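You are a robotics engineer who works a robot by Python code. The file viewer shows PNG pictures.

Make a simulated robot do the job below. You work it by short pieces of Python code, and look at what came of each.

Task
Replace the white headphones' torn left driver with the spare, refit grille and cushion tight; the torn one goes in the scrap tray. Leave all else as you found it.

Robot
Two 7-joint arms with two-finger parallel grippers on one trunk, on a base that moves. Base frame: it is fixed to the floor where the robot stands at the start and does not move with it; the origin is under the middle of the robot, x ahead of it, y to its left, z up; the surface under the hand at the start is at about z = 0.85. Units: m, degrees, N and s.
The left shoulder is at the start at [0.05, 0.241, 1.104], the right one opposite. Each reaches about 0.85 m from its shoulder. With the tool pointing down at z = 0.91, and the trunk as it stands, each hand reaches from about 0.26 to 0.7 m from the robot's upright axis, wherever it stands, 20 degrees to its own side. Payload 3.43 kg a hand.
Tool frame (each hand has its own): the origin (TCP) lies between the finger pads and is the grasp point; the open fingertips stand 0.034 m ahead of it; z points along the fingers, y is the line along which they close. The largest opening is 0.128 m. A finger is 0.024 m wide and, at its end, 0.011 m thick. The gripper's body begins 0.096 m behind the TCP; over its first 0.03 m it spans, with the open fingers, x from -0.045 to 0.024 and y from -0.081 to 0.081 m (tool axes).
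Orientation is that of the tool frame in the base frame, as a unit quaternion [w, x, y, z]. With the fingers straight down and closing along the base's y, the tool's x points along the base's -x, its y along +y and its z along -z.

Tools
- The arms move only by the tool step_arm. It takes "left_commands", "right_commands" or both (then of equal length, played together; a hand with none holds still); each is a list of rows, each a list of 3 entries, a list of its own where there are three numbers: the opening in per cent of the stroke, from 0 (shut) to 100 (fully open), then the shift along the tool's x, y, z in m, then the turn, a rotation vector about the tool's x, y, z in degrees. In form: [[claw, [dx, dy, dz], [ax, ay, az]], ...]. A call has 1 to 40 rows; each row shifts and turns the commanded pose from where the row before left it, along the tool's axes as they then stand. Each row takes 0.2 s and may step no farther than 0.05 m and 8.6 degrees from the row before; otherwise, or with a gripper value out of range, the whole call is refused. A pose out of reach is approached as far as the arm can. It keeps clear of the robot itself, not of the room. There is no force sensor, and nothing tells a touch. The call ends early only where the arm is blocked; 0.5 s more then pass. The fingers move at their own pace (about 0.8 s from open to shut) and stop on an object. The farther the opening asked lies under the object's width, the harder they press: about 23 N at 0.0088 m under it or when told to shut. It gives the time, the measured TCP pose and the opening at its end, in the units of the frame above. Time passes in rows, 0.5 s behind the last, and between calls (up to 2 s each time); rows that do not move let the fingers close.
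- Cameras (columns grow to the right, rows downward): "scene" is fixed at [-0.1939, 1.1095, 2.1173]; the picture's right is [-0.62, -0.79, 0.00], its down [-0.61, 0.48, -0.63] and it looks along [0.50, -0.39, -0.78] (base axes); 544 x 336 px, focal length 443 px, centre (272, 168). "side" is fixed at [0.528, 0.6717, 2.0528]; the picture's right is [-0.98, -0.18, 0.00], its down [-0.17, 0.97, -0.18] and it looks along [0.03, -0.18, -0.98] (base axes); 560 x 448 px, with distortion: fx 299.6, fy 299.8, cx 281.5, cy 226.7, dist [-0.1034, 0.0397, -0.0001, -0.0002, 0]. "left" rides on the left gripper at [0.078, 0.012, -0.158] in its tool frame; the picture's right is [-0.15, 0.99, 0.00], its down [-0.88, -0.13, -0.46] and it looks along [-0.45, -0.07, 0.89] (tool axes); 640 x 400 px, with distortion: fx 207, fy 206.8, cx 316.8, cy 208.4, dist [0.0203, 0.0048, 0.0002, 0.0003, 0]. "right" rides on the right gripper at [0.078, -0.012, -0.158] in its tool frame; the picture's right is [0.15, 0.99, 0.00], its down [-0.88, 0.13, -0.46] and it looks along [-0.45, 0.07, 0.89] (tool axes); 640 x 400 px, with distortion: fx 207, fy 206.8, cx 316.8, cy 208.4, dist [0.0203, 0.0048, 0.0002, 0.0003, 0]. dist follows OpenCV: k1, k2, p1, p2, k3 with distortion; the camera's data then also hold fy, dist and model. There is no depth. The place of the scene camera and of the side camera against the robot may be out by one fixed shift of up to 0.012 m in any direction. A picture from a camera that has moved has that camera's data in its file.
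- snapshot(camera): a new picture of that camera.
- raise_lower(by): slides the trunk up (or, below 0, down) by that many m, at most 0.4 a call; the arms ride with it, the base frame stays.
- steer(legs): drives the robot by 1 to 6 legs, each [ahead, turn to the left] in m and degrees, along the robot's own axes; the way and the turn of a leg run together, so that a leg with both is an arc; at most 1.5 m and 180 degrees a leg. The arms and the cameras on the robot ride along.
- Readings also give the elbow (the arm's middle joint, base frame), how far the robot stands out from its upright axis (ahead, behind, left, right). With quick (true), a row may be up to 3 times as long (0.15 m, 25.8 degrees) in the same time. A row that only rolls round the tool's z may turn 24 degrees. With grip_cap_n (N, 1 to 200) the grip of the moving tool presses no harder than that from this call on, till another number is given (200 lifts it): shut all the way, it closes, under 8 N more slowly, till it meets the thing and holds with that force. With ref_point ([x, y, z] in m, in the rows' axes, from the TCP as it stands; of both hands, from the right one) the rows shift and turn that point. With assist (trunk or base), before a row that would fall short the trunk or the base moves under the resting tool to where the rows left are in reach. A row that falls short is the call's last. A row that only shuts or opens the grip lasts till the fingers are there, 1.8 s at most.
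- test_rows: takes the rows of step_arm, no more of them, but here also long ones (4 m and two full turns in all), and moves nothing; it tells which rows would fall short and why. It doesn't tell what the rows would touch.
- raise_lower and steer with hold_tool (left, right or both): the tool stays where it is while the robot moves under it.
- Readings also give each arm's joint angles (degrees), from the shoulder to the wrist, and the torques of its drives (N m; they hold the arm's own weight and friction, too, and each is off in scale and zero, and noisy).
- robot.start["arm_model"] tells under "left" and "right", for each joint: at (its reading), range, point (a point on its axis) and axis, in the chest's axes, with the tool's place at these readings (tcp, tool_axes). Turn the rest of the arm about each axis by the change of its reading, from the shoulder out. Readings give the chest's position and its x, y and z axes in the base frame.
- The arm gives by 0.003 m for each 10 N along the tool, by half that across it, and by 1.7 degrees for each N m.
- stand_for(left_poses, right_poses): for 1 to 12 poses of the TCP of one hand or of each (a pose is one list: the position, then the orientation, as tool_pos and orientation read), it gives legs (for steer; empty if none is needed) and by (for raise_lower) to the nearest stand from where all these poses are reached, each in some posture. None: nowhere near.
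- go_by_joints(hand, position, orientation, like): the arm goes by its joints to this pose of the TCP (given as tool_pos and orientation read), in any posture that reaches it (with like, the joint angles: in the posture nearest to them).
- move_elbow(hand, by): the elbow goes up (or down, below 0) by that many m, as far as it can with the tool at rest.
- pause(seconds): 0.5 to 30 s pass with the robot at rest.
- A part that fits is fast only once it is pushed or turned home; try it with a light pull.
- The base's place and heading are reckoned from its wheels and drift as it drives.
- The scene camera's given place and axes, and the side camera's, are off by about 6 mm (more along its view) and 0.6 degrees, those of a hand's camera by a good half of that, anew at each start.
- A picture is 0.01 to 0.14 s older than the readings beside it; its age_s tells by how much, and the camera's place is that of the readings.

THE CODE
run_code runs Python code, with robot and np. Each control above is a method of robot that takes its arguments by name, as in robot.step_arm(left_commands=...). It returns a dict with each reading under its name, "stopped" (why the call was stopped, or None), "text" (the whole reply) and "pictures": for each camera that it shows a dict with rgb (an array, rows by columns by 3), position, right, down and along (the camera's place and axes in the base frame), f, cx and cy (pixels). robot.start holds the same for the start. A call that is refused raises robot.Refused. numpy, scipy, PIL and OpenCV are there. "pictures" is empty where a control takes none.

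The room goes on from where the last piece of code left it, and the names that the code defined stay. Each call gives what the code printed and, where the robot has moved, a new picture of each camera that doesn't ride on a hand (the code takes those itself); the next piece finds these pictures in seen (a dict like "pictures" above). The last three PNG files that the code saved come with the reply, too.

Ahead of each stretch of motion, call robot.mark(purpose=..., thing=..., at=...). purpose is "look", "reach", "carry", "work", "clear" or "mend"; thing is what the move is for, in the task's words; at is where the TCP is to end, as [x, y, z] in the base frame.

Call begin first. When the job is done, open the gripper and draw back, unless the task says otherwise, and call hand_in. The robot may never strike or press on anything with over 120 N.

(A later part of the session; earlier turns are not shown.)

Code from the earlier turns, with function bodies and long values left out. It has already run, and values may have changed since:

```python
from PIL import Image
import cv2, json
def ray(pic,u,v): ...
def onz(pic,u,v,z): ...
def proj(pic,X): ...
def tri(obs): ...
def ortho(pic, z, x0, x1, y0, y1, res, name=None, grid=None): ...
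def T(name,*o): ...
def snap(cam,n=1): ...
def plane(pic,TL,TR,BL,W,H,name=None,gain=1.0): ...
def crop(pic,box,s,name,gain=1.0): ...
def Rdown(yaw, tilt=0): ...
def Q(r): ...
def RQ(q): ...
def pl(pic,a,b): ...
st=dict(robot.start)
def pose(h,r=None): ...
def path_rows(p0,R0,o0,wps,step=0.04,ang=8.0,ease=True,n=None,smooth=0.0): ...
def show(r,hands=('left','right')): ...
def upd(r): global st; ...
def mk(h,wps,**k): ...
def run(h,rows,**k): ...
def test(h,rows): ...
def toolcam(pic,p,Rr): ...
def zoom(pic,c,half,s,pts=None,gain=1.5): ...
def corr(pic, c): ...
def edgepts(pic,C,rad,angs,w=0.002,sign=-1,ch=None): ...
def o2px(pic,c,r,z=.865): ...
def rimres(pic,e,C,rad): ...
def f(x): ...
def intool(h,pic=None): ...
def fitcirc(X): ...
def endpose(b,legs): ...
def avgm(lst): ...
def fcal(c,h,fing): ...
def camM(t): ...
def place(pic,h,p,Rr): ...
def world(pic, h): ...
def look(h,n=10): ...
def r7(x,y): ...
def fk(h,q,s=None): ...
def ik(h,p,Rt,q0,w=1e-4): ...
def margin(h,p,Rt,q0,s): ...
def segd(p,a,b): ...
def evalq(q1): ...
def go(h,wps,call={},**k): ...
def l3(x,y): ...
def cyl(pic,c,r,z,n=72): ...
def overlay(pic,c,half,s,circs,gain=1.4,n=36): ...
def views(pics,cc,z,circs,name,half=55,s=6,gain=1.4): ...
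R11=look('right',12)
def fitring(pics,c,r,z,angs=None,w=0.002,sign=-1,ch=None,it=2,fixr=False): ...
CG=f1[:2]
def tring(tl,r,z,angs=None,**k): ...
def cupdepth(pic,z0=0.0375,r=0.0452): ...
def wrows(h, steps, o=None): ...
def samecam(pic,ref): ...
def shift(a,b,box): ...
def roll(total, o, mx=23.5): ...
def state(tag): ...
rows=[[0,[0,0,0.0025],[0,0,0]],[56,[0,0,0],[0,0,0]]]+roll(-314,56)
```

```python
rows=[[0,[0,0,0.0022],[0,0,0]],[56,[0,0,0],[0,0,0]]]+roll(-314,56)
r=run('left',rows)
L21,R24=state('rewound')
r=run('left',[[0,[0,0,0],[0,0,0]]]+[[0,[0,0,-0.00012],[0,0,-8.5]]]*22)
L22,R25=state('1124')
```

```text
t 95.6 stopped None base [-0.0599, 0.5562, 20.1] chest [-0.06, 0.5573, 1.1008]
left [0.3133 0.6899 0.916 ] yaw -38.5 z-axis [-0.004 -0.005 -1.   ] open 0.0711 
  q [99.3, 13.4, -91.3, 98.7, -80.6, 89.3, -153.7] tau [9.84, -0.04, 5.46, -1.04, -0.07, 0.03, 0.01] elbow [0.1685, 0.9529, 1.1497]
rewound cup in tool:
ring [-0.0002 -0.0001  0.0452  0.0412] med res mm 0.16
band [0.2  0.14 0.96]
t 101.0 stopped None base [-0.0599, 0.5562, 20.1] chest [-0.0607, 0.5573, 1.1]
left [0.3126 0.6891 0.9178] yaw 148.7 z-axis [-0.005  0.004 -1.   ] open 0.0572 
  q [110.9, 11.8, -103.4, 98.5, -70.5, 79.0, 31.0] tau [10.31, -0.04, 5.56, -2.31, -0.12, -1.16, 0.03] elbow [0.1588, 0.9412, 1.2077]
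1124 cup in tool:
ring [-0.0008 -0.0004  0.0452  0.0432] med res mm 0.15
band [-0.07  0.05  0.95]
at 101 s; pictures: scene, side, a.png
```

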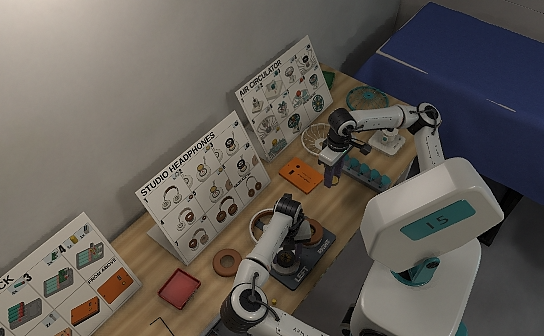

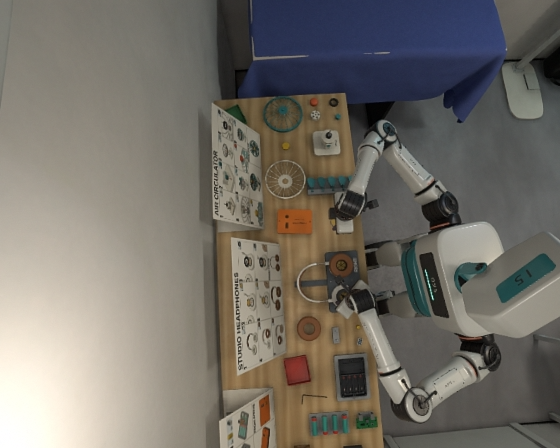

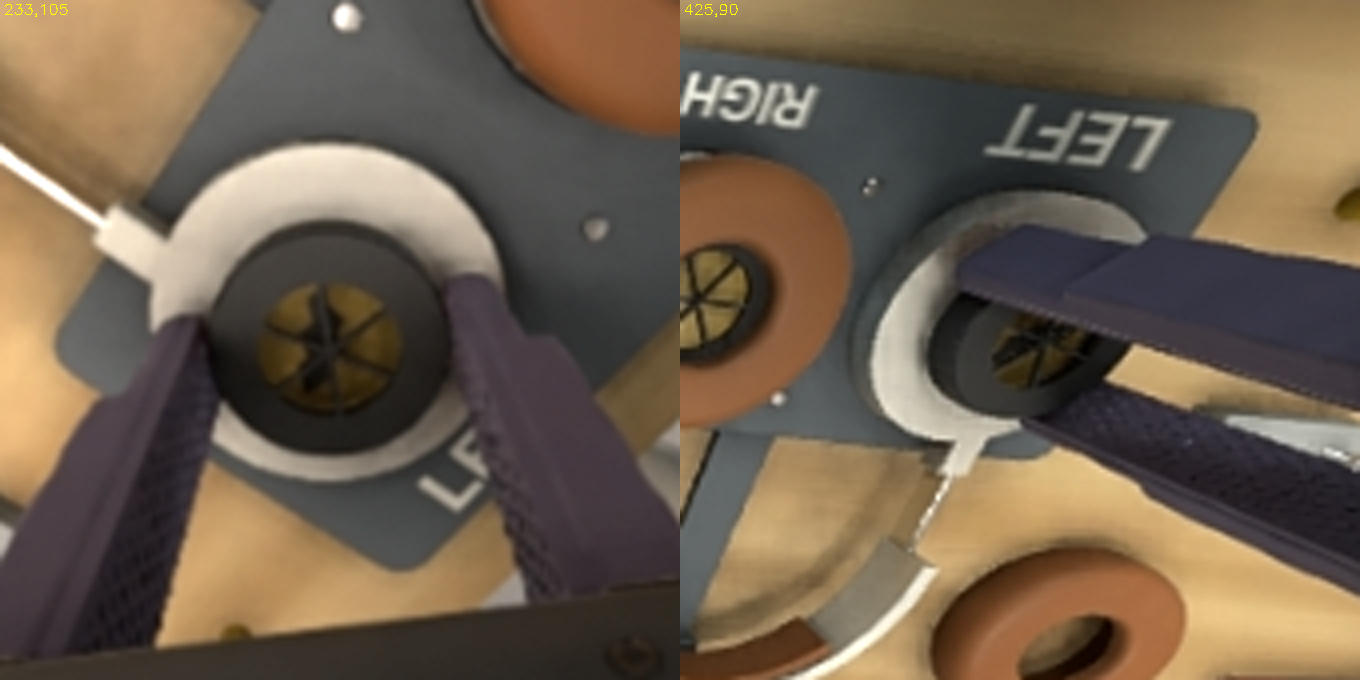

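```python
r=run('left',wrows('left',[(np.array([-0.0003,0.0006,0.003])/6,8.5)]*6))
L23,R26=state('1175')
```

```text
t 102.5 stopped None base [-0.0599, 0.5562, 20.1] chest [-0.0598, 0.5576, 1.1009]
left [0.3132 0.6907 0.9205] yaw -160.3 z-axis [ 0.001 -0.004 -1.   ] open 0.0572 
  q [115.6, 11.0, -108.3, 98.9, -66.2, 74.2, 80.0] tau [9.96, 0.47, 4.65, -2.07, 0.04, -0.15, -0.01] elbow [0.1529, 0.9345, 1.2272]
1175 cup in tool:
ring [-0.0019 -0.      0.0452  0.0465] med res mm 0.18
band [0.09 0.31 0.94]
at 102 s; pictures: scene, side, a.png
```

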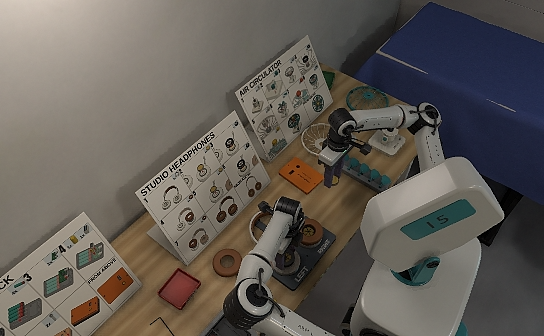

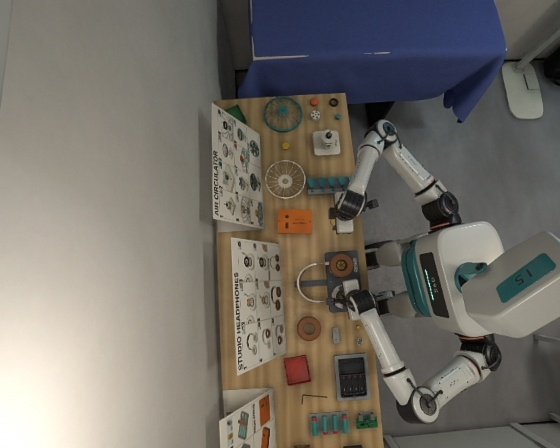

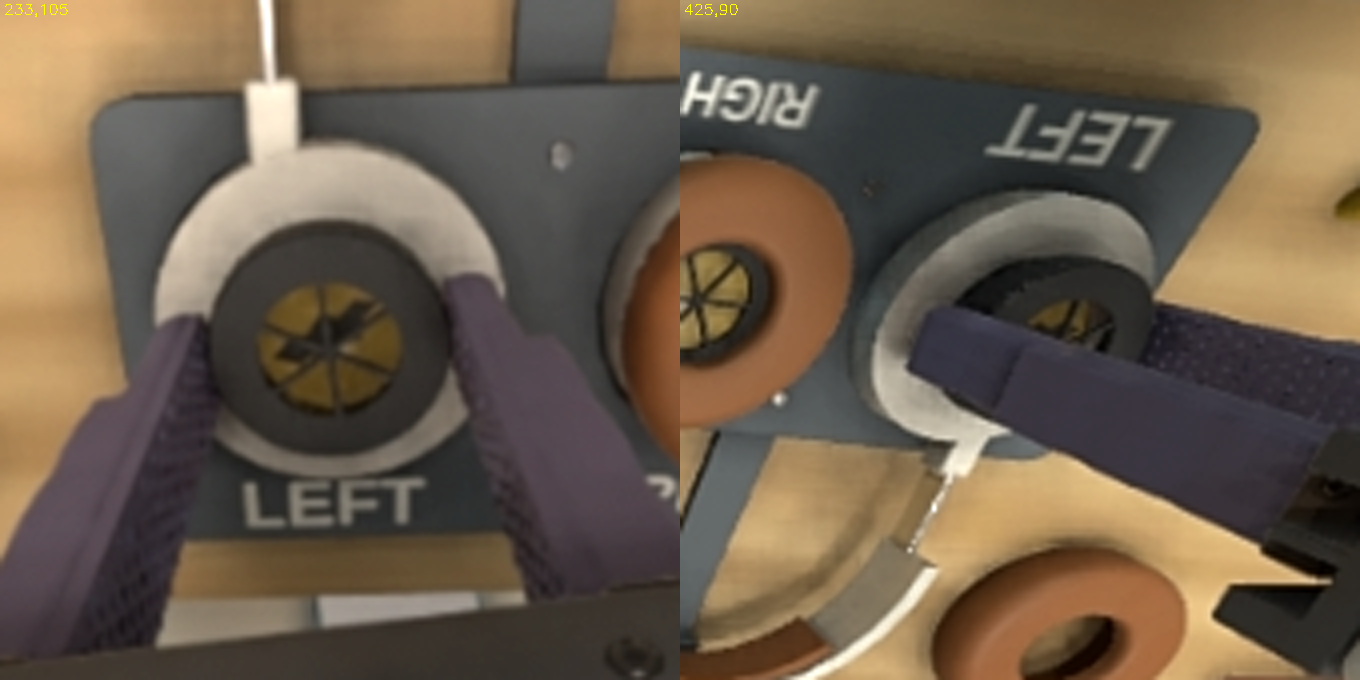

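```python
im=ortho(R11,0.85,0.22,0.54,0.72,1.10,0.0004,None,0.05).copy()
PG=np.array([0.362,0.942])
cv2.circle(im,(int((1.10-PG[1])/0.0004),int((0.54-PG[0])/0.0004)),int(0.029/0.0004),(0,255,0),1);Image.fromarray(im).save('a.png')
Dn=snap('side',3);ortho(Dn,0.85,0.19,0.51,0.72,1.10,0.0004,'b.png',0.05)
rows=mk('left',[([*CG,0.952],Rdown(199),0),([*PG,0.945],Rdown(194),0),([*PG,0.893],Rdown(194),0)],step=0.032,smooth=0.6);test('left',rows)
```

```text
12 every row is in reach
at 102 s; pictures: scene, side, a.png, b.png
```

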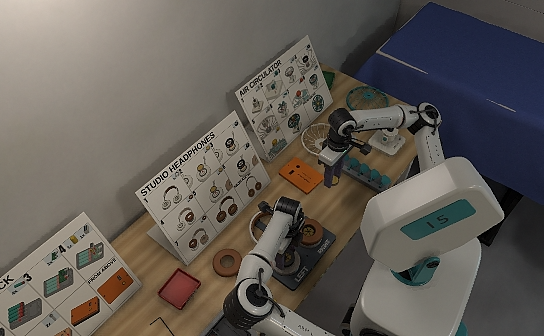

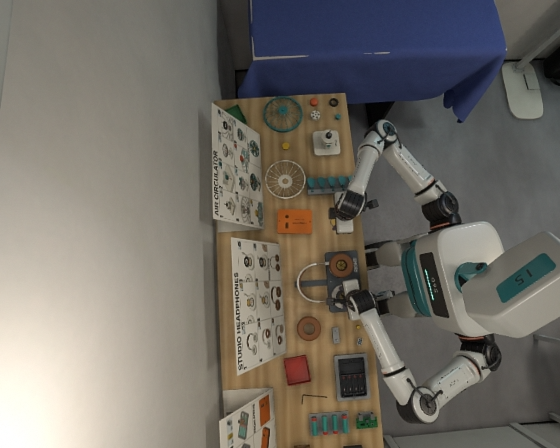

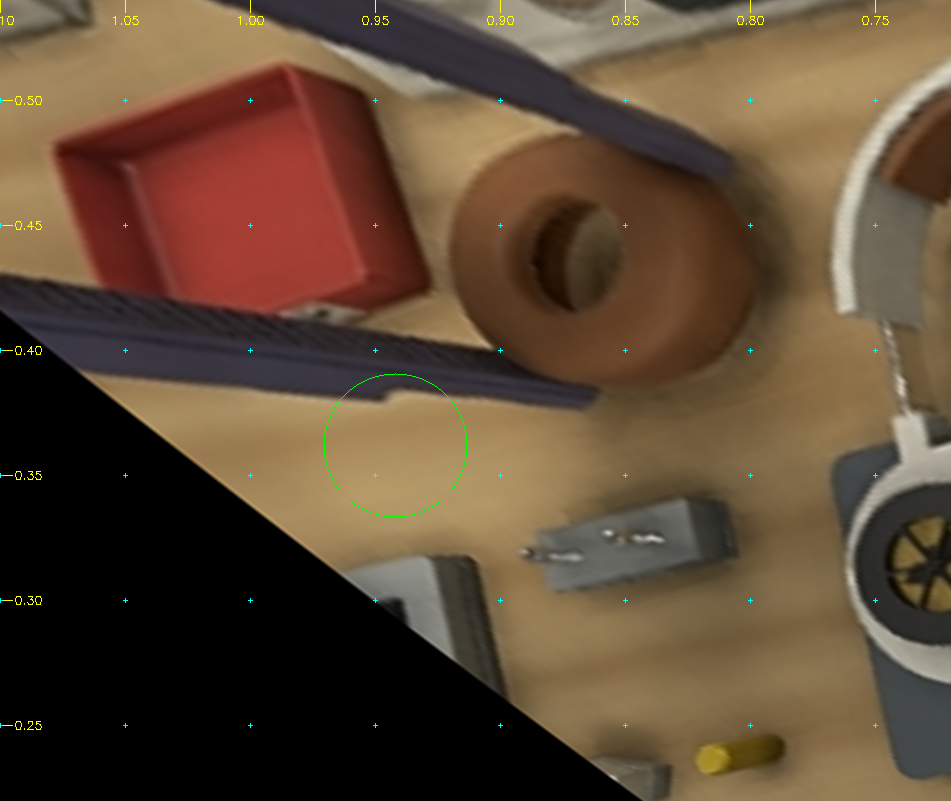

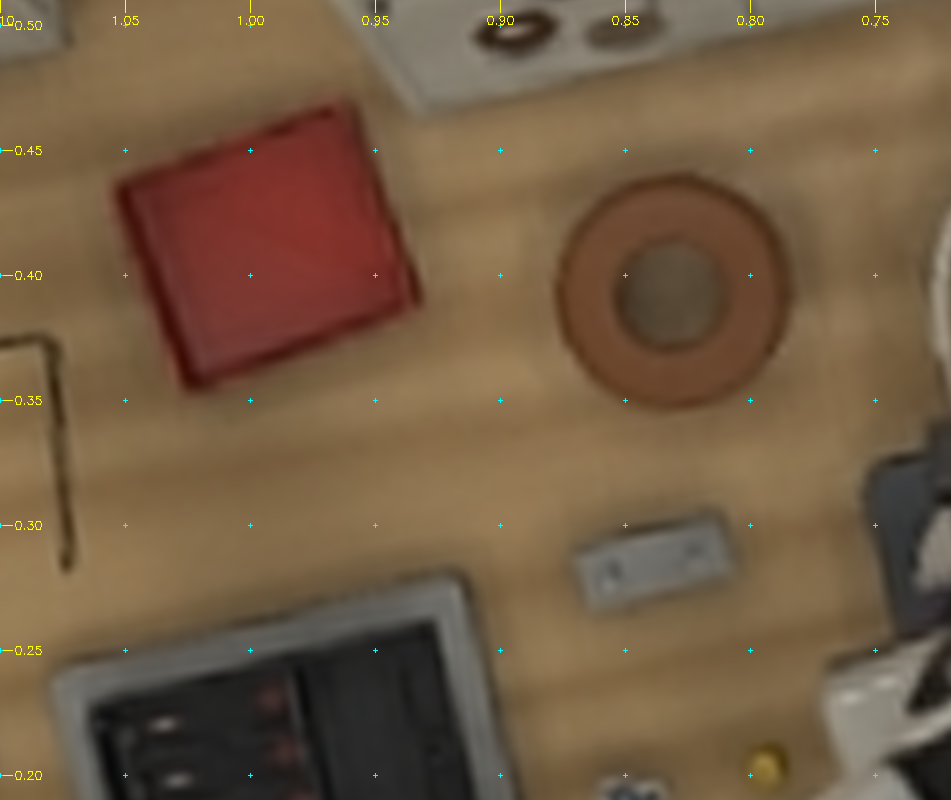

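```python
robot.mark(purpose='carry',thing='left grille',at=[*PG,0.884])
rows=mk('left',[([*CG,0.952],Rdown(199),0),([*PG,0.945],Rdown(194),0),([*PG,0.895],Rdown(194),0)],step=0.032,smooth=0.6)
rows+=[[0,[0,0,0.006],[0,0,0]],[0,[0,0,0.0035],[0,0,0]],[0,[0,0,0.0015],[0,0,0]]]
r=run('left',rows)
L24=look('left',6);R27=look('right',14)
crop(L24,(160,40,480,300),4,'a.png',1.3);crop(R27,(462,128,562,218),11,'b.png',1.2)
```

```text
t 105.8 stopped None base [-0.0599, 0.5562, 20.1] chest [-0.0595, 0.5569, 1.1028]
left [0.3623 0.9414 0.886 ] yaw -166.0 z-axis [ 0.001  0.006 -1.   ] open 0.0572 
  q [108.3, 35.0, -114.8, 83.8, -73.5, 78.3, 37.4] tau [10.04, -0.79, 3.95, -1.21, -0.1, -0.24, 0.01] elbow [0.0863, 1.0412, 1.176]
at 106 s; pictures: scene, side, a.png, b.png
```

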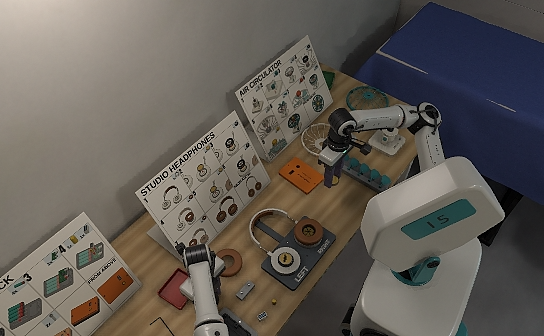

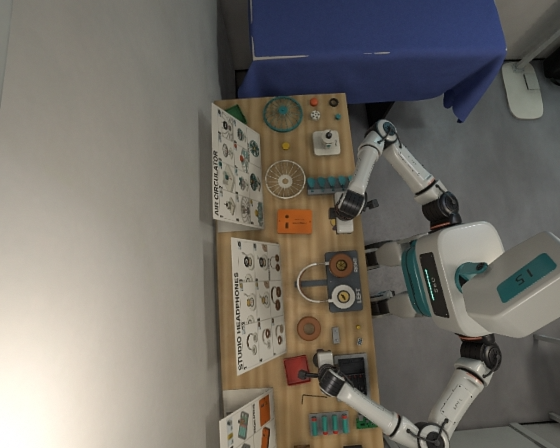

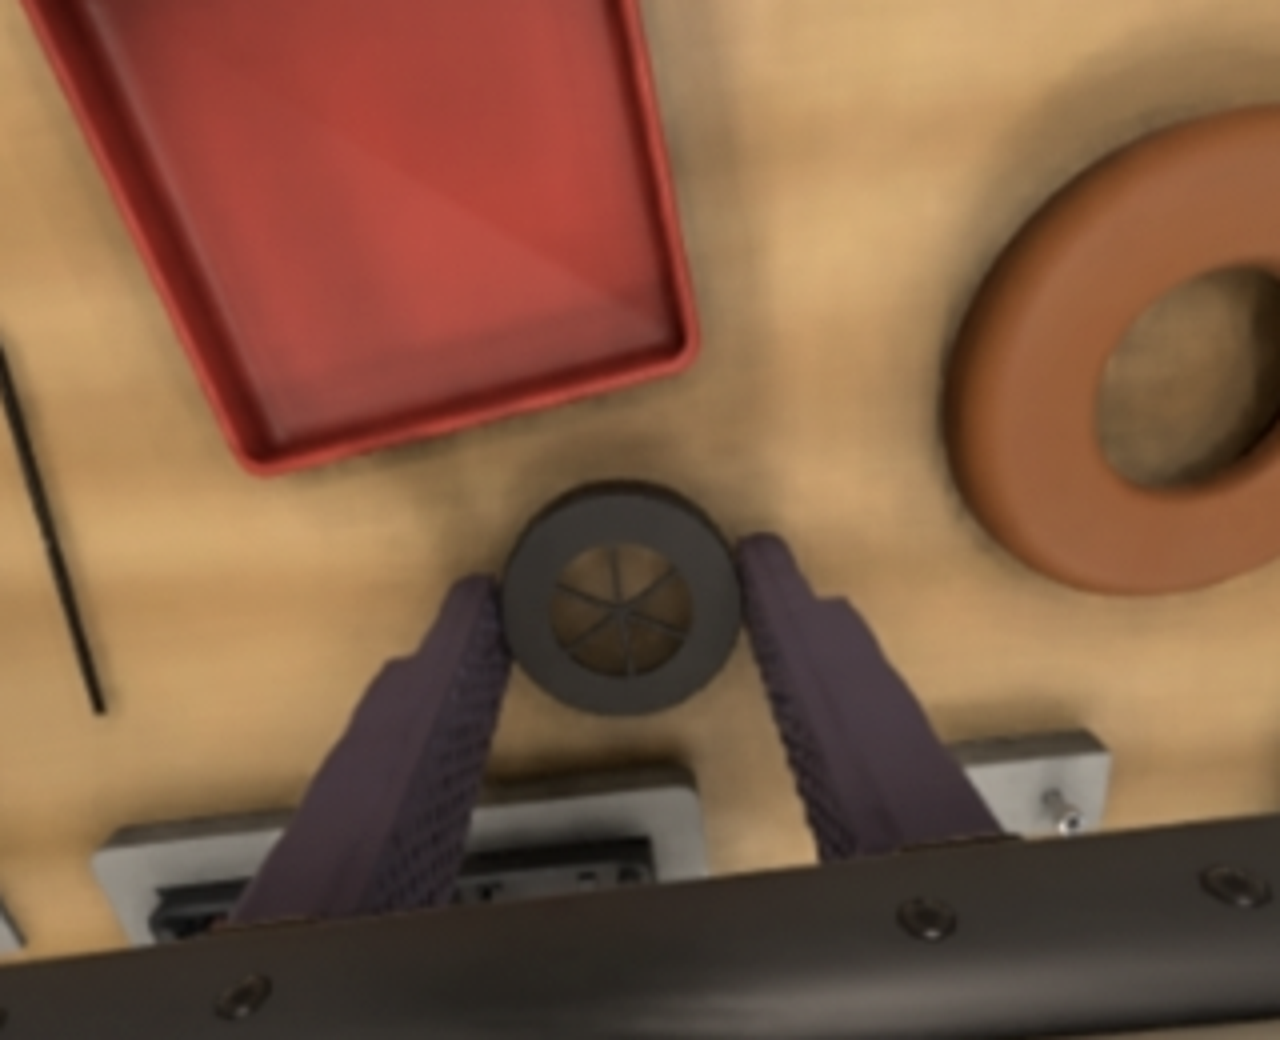

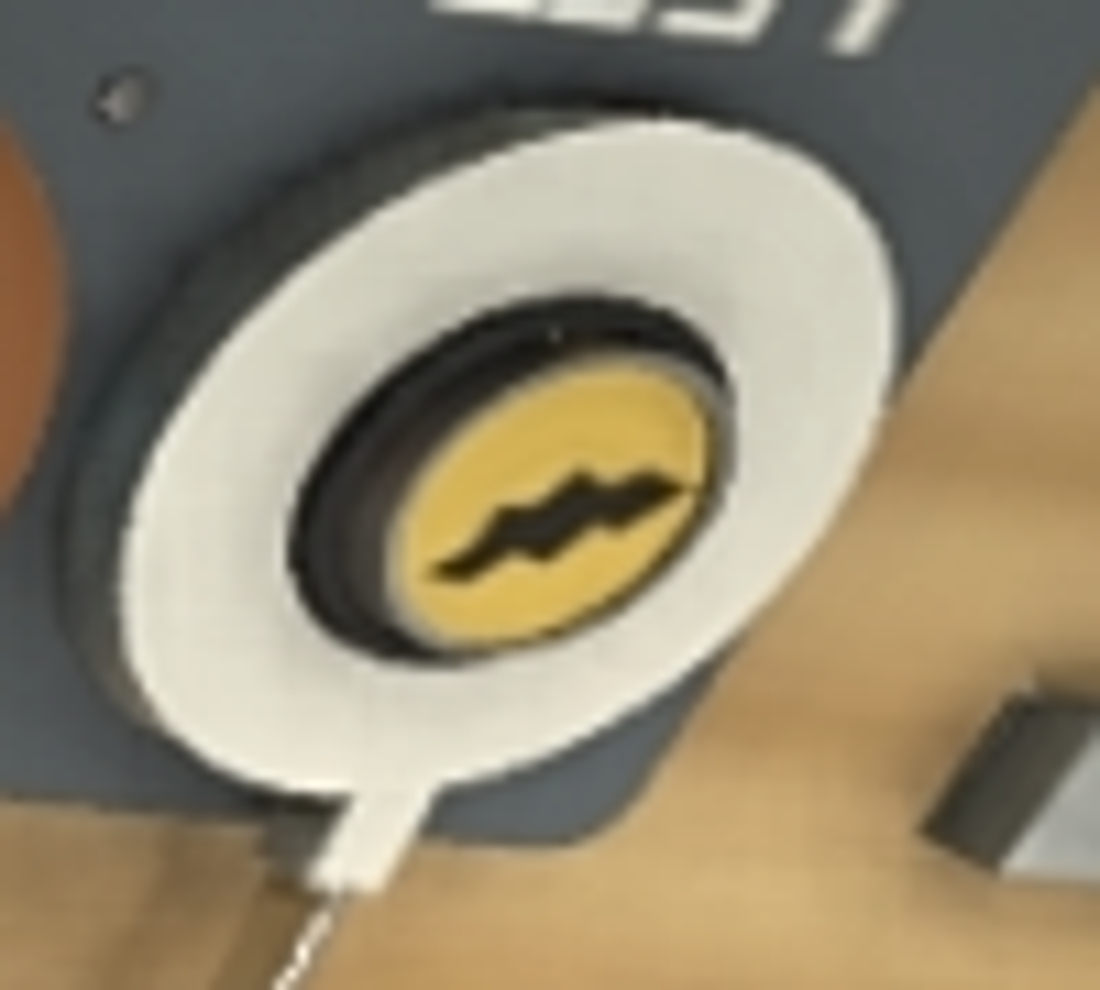

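```python
robot.mark(purpose='clear',thing='left grille',at=[*PG,0.93])
r=run('left',[[57,[0,0,0],[0,0,0]]]);s_pg=dict(st)
L25=look('left',6)
robot.mark(purpose='reach',thing='torn driver',at=[*CG,0.913])
r=go('left',[([*PG,0.945],Rdown(190),57),([*CG,0.94],Rdown(154),44)],step=0.036,smooth=0.6)
L26=look('left',14)
crop(L26,(266,130,366,230),10,'a.png',1.3)
Image.fromarray(np.hstack([zoom(p,(318,190),60,5,gain=1.4) for p in (L24,L25)])).save('b.png')
```

```text
t 106.6 stopped None base [-0.0599, 0.5562, 20.1] chest [-0.0593, 0.5571, 1.1026]
left [0.3624 0.9427 0.8844] yaw -166.1 z-axis [-0.002  0.002 -1.   ] open 0.0734 
  q [108.1, 35.0, -114.8, 83.6, -73.4, 78.2, 37.2] tau [11.0, -0.72, 5.01, -1.6, 0.02, -0.16, -0.02] elbow [0.083, 1.0395, 1.1749]
t 109.7 stopped None base [-0.0599, 0.5562, 20.1] chest [-0.0597, 0.556, 1.1024]
left [0.3111 0.6899 0.9411] yaw 154.0 z-axis [-0.004 -0.001 -1.   ] open 0.0563 
  q [113.8, 11.9, -102.8, 98.0, -67.5, 80.0, 35.1] tau [9.65, 0.96, 5.11, -1.69, -0.01, -0.07, -0.04] elbow [0.1521, 0.9421, 1.2226]
at 110 s; pictures: scene, side, a.png, b.png
```

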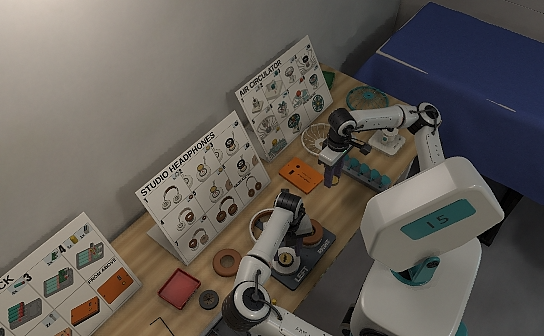

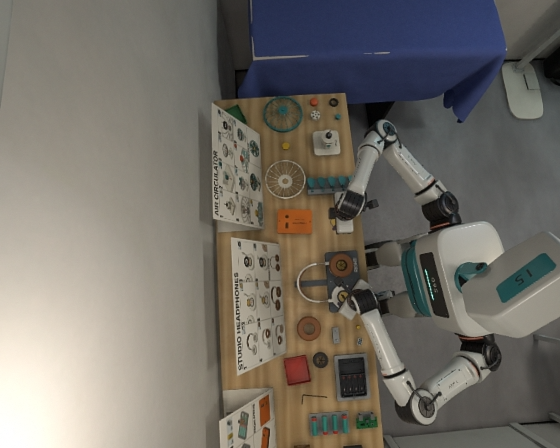

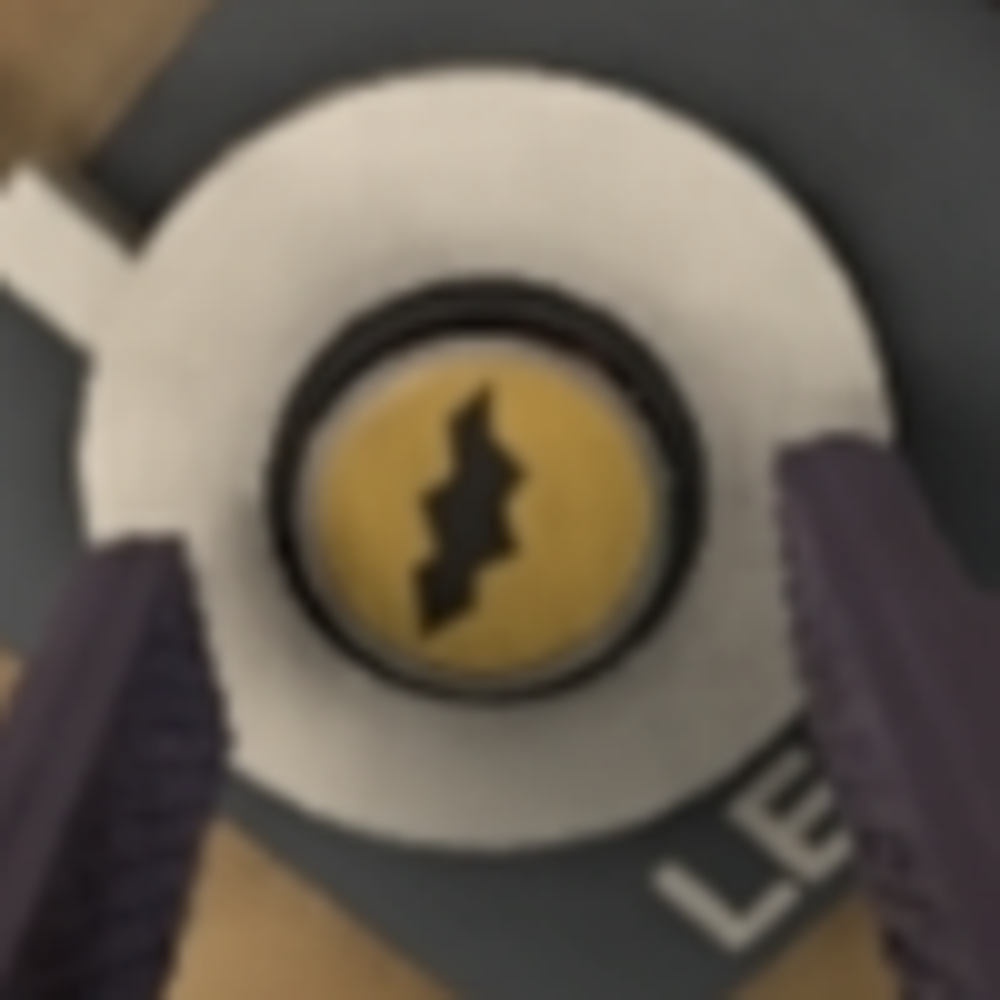

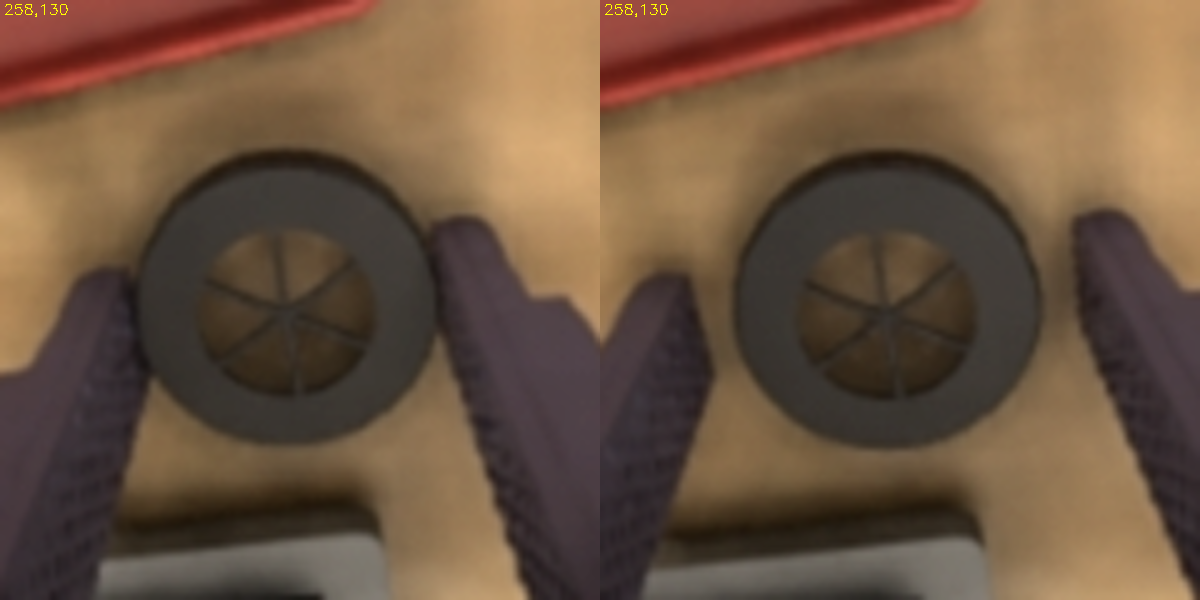

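```python
R27c=samecam(R27,R11)
fc=fitring([R27c],[0.3155,0.690],0.0452,0.874,angs=[np.r_[np.arange(30,360,4)]],it=3);cR=fc[:2]
cb=fitring([R27c],cR,0.0245,0.874,angs=[np.arange(190,350,4)],sign=1,it=3)
for z in (0.882,0.884,0.886): fitring([R27c],cR,0.0185,z,ch=[1,0,-1],it=3)
fl=fitring([L26],CG,0.0452,0.874,angs=[np.r_[np.arange(-70,-10,4),np.arange(120,200,4)]],it=3)
for z in (0.882,0.884,0.886): fitring([L26],CG,0.0185,z,ch=[1,0,-1],it=3)
Image.fromarray(np.hstack([overlay(R27c,proj(R27c,[[*cR,0.88]])[0],26,14,[(cR,0.024,0.874),(cR,0.024,0.878),(cR,0.020,0.884),(cR,0.0205,0.878)],gain=3.0),overlay(L26,proj(L26,[[*CG,0.88]])[0],26,14,[(fl[:2],0.024,0.874),(fl[:2],0.024,0.878),(fl[:2],0.020,0.884),(fl[:2],0.0205,0.878)],gain=3.0)])).save('a.png')
```

```text
ring [0.3155 0.6893 0.0448 0.874 ] med res mm 0.16
ring [0.3154 0.6897 0.0245 0.874 ] med res mm 0.12
ring [0.316  0.6907 0.0177 0.882 ] med res mm 0.34
ring [0.316  0.6888 0.0175 0.884 ] med res mm 0.36
ring [0.3161 0.6867 0.0174 0.886 ] med res mm 0.35
ring [0.312  0.6917 0.0454 0.874 ] med res mm 0.24
ring [0.3121 0.6921 0.018  0.882 ] med res mm 0.31
ring [0.3127 0.6917 0.0178 0.884 ] med res mm 0.32
ring [0.3133 0.6914 0.0177 0.886 ] med res mm 0.33
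at 110 s; pictures: a.png
```

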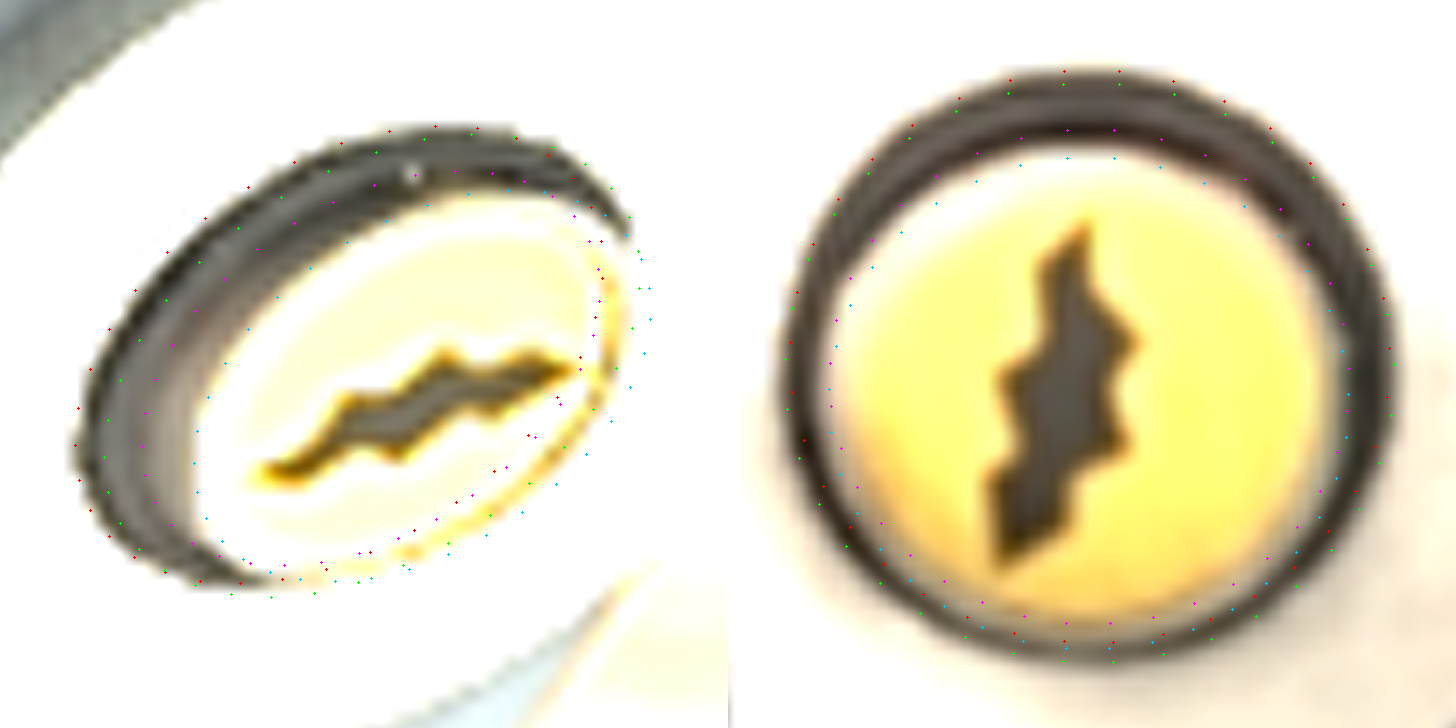

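```python
tl=intool('left',L26);x=fitring([tl],[0,0],0.0245,0.0665,angs=[np.arange(-90,91,5)],sign=1,it=3)
x2=fitring([tl],[0,0],0.0452,0.0665,angs=[np.r_[np.arange(-40,40,3),np.arange(150,215,3)]],it=3,fixr=True)
d=np.array([x2[0],x2[1],x2[3]-0.0385]);print(d)
rows=[[42,(d*w).tolist(),[0,0,0]] for w in (0.3,0.4,0.22,0.08)]
r=run('left',rows)
L27=look('left',10);cupdepth(L27,0.0385);tring(intool('left',L27),0.018,0.0295,ch=[1,0,-1],it=3)
R28=look('right',8)
Image.fromarray(np.hstack([zoom(L27,(318,190),55,6,gain=1.6),zoom(R28,(510,175),55,6,gain=1.3)])).save('a.png')
```

```text
ring [-0.0009 -0.0013  0.0247  0.0665] med res mm 0.13
ring [-0.0005 -0.0011  0.0452  0.0668] med res mm 0.20
[-0.00051823 -0.00112987  0.02834928]
t 111.0 stopped None base [-0.0599, 0.5562, 20.1] chest [-0.0597, 0.556, 1.1024]
left [0.3116 0.6918 0.9125] yaw 153.9 z-axis [ 0.001 -0.006 -1.   ] open 0.0532 
  q [111.3, 12.2, -104.9, 99.6, -70.7, 76.9, 36.2] tau [9.77, 0.23, 5.13, -1.73, 0.01, -0.04, 0.0] elbow [0.1579, 0.944, 1.2076]
ring [0.0002 0.0002 0.0452 0.0379] med res mm 0.15
ring [0.0004 0.0001 0.018  0.0295] med res mm 0.28
at 111 s; pictures: scene, side, a.png
```

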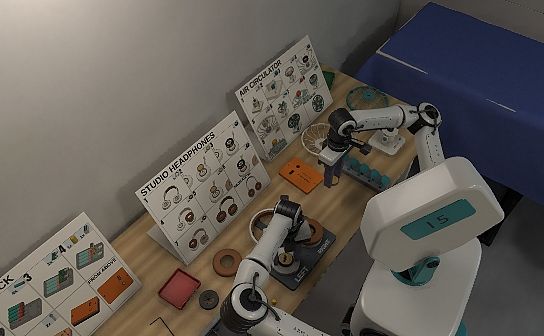

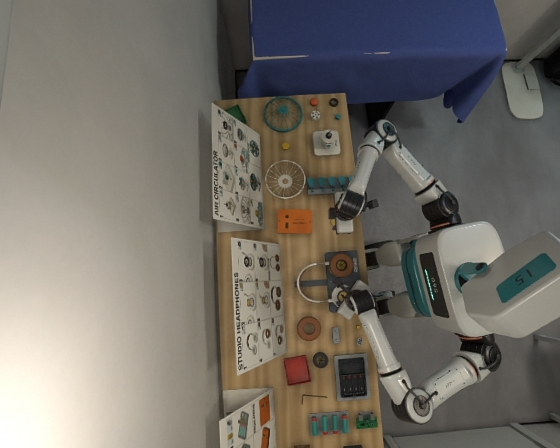

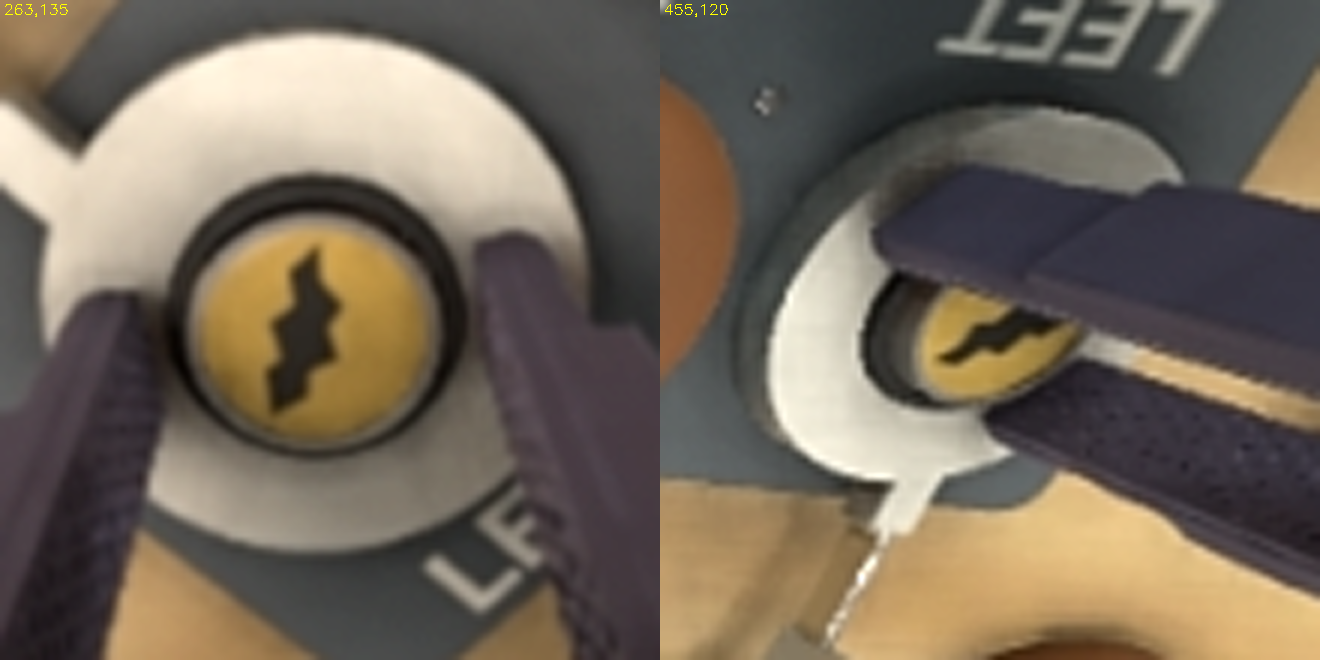

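```python
r=run('left',[[0,[0,0,0],[0,0,0]]],grip_cap_n=15)
if 0.035<st['left_opening']<0.042:
    robot.mark(purpose='carry',thing='torn driver',at=[0.448,0.982,0.893])
    r=run('left',[[0,[0,0,-d],[0,0,0]] for d in (0.0015,0.0025,0.004)])
L28,R29=state('lift')
```

```text
t 112.0 stopped None base [-0.0599, 0.5562, 20.1] chest [-0.0597, 0.556, 1.1024]
left [0.3114 0.6916 0.9124] yaw 153.9 z-axis [ 0.    -0.008 -1.   ] open 0.0482 
  q [111.2, 12.2, -104.8, 99.6, -70.6, 76.9, 36.2] tau [9.83, 0.43, 5.13, -1.87, -0.04, -0.04, 0.0] elbow [0.1579, 0.944, 1.2076]
lift cup in tool:
ring [ 0.0003 -0.0001  0.0452  0.0378] med res mm 0.15
band [0.03 0.18 0.95]
at 112 s; pictures: scene, side, a.png
```

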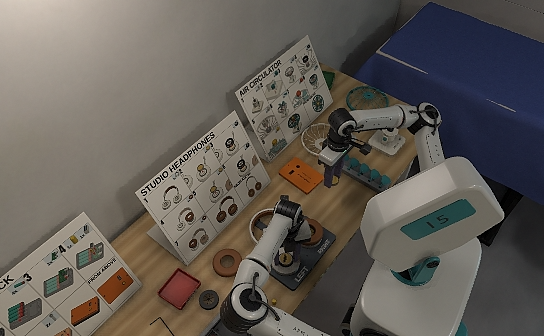

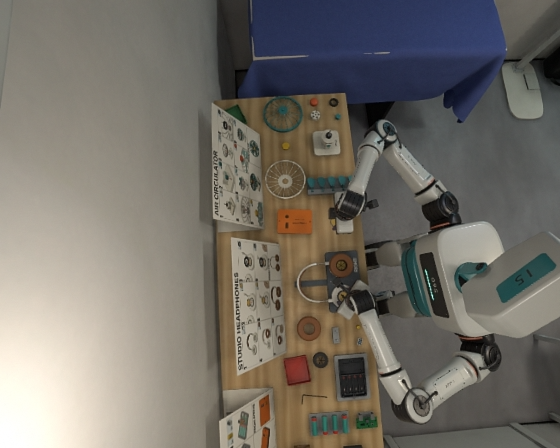

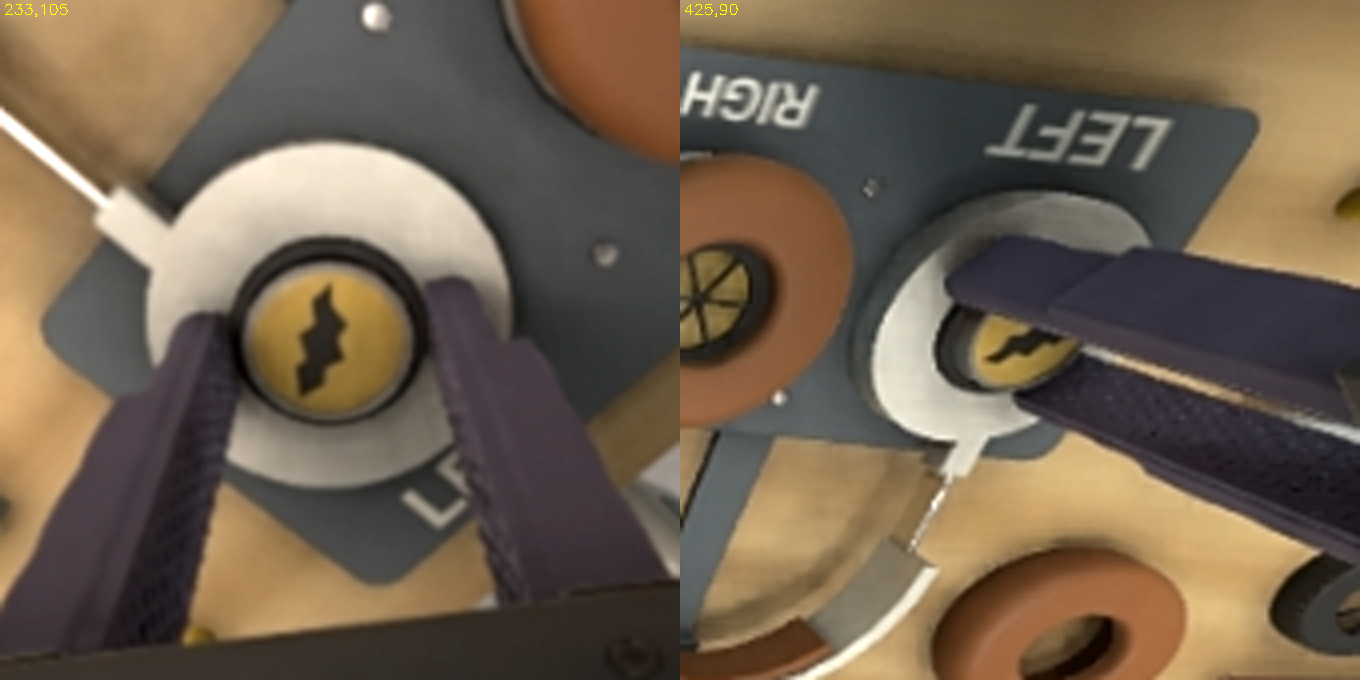

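```python
R29c=samecam(R29,R11);p,Rr=pose('left');tiles=[]
pts=[]
for z in (0.875,0.877,0.879,0.881):
    for sx in (-1,1):
        for sy in (-1,1):
            d=Rr.apply([sx*0.0115-0.0003,sy*0.0245,0]);pts.append(proj(R29c,[[cR[0]+d[0],cR[1]+d[1],z]])[0])
Image.fromarray(zoom(R29c,(508,174),28,18,pts,gain=2.2)).save('a.png')
im=overlay(R27c,proj(R27c,[[*cR,0.88]])[0]+[-8,0],18,26,[(cR,0.0245,0.874),(cR,0.0245,0.877),(cR,0.0245,0.879),(cR,0.020,0.883)],gain=3.5,n=24);Image.fromarray(im).save('b.png')
```

```text
at 112 s; pictures: a.png, b.png
```

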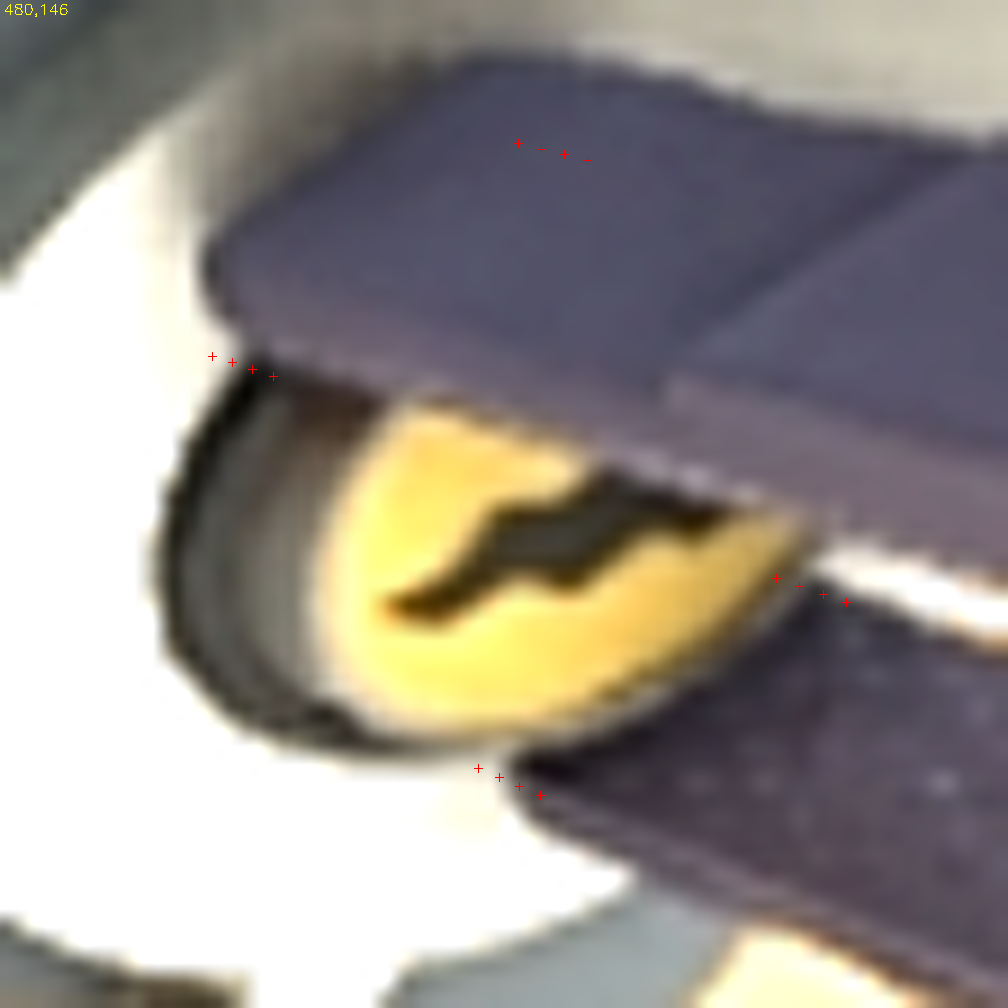

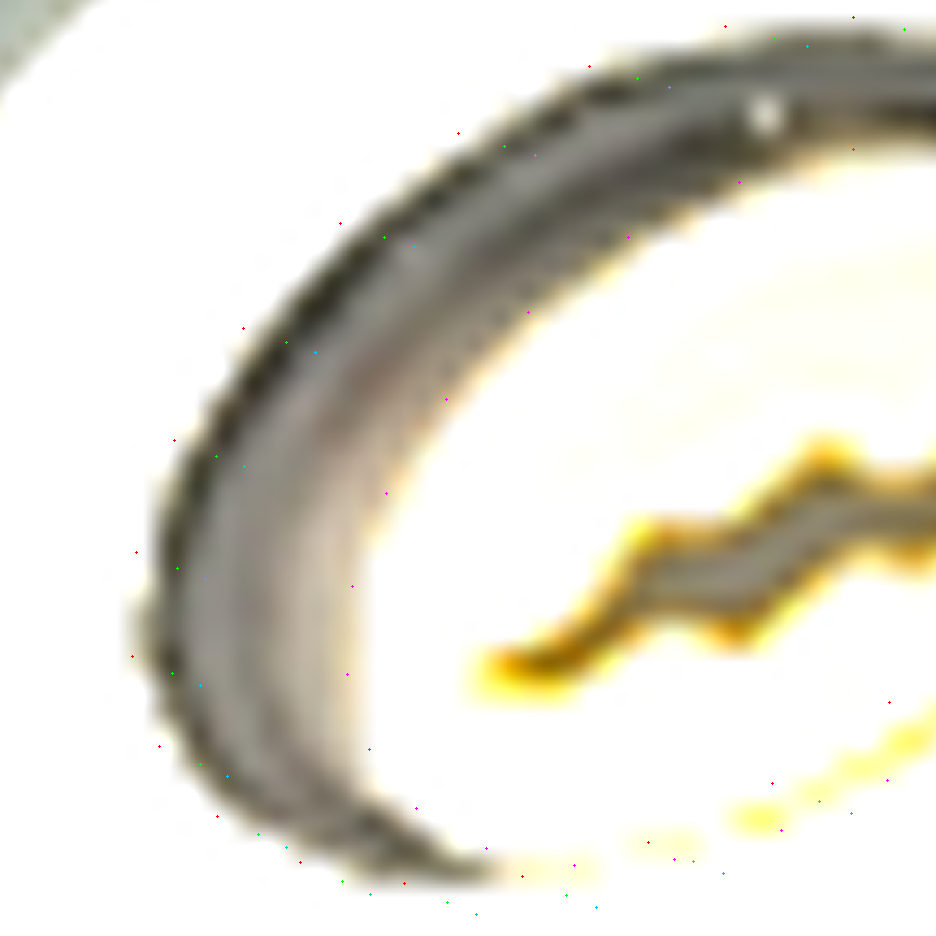

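```python
robot.mark(purpose='mend',thing='torn driver',at=[*CG,0.914])
r=run('left',[[41,[0,0,0],[0,0,0]],[41,[0,0,-0.0016],[0,0,0]],[41,[0,0,0],[0,0,0]],[0,[0,0,0],[0,0,0]]],grip_cap_n=15)
if 0.035<st['left_opening']<0.042:
    robot.mark(purpose='carry',thing='torn driver',at=[0.448,0.982,0.893])
    r=run('left',[[0,[0,0,-d],[0,0,0]] for d in (0.0015,0.0025,0.004)])
L28,R29=state('lift')
```

```text
t 114.1 stopped None base [-0.0599, 0.5562, 20.1] chest [-0.0598, 0.556, 1.1024]
left [0.3116 0.6913 0.9152] yaw 153.9 z-axis [-0.    -0.002 -1.   ] open 0.0387 
  q [111.5, 12.0, -104.7, 99.2, -70.3, 77.4, 36.0] tau [9.25, 0.54, 4.6, -1.55, -0.08, -0.25, 0.04] elbow [0.1551, 0.9446, 1.21]
t 115.0 stopped None base [-0.0599, 0.5562, 20.1] chest [-0.0597, 0.556, 1.1024]
left [0.3111 0.69   0.9225] yaw 154.0 z-axis [-0.    -0.002 -1.   ] open 0.0386 
  q [112.0, 12.1, -104.1, 99.1, -69.7, 78.1, 35.9] tau [9.83, 0.77, 5.21, -2.1, 0.06, 0.05, -0.04] elbow [0.1556, 0.9424, 1.2124]
lift cup in tool:
ring [0.0002 0.0002 0.0452 0.0471] med res mm 0.13
band [0.11 0.2  0.94]
at 115 s; pictures: scene, side, a.png
```

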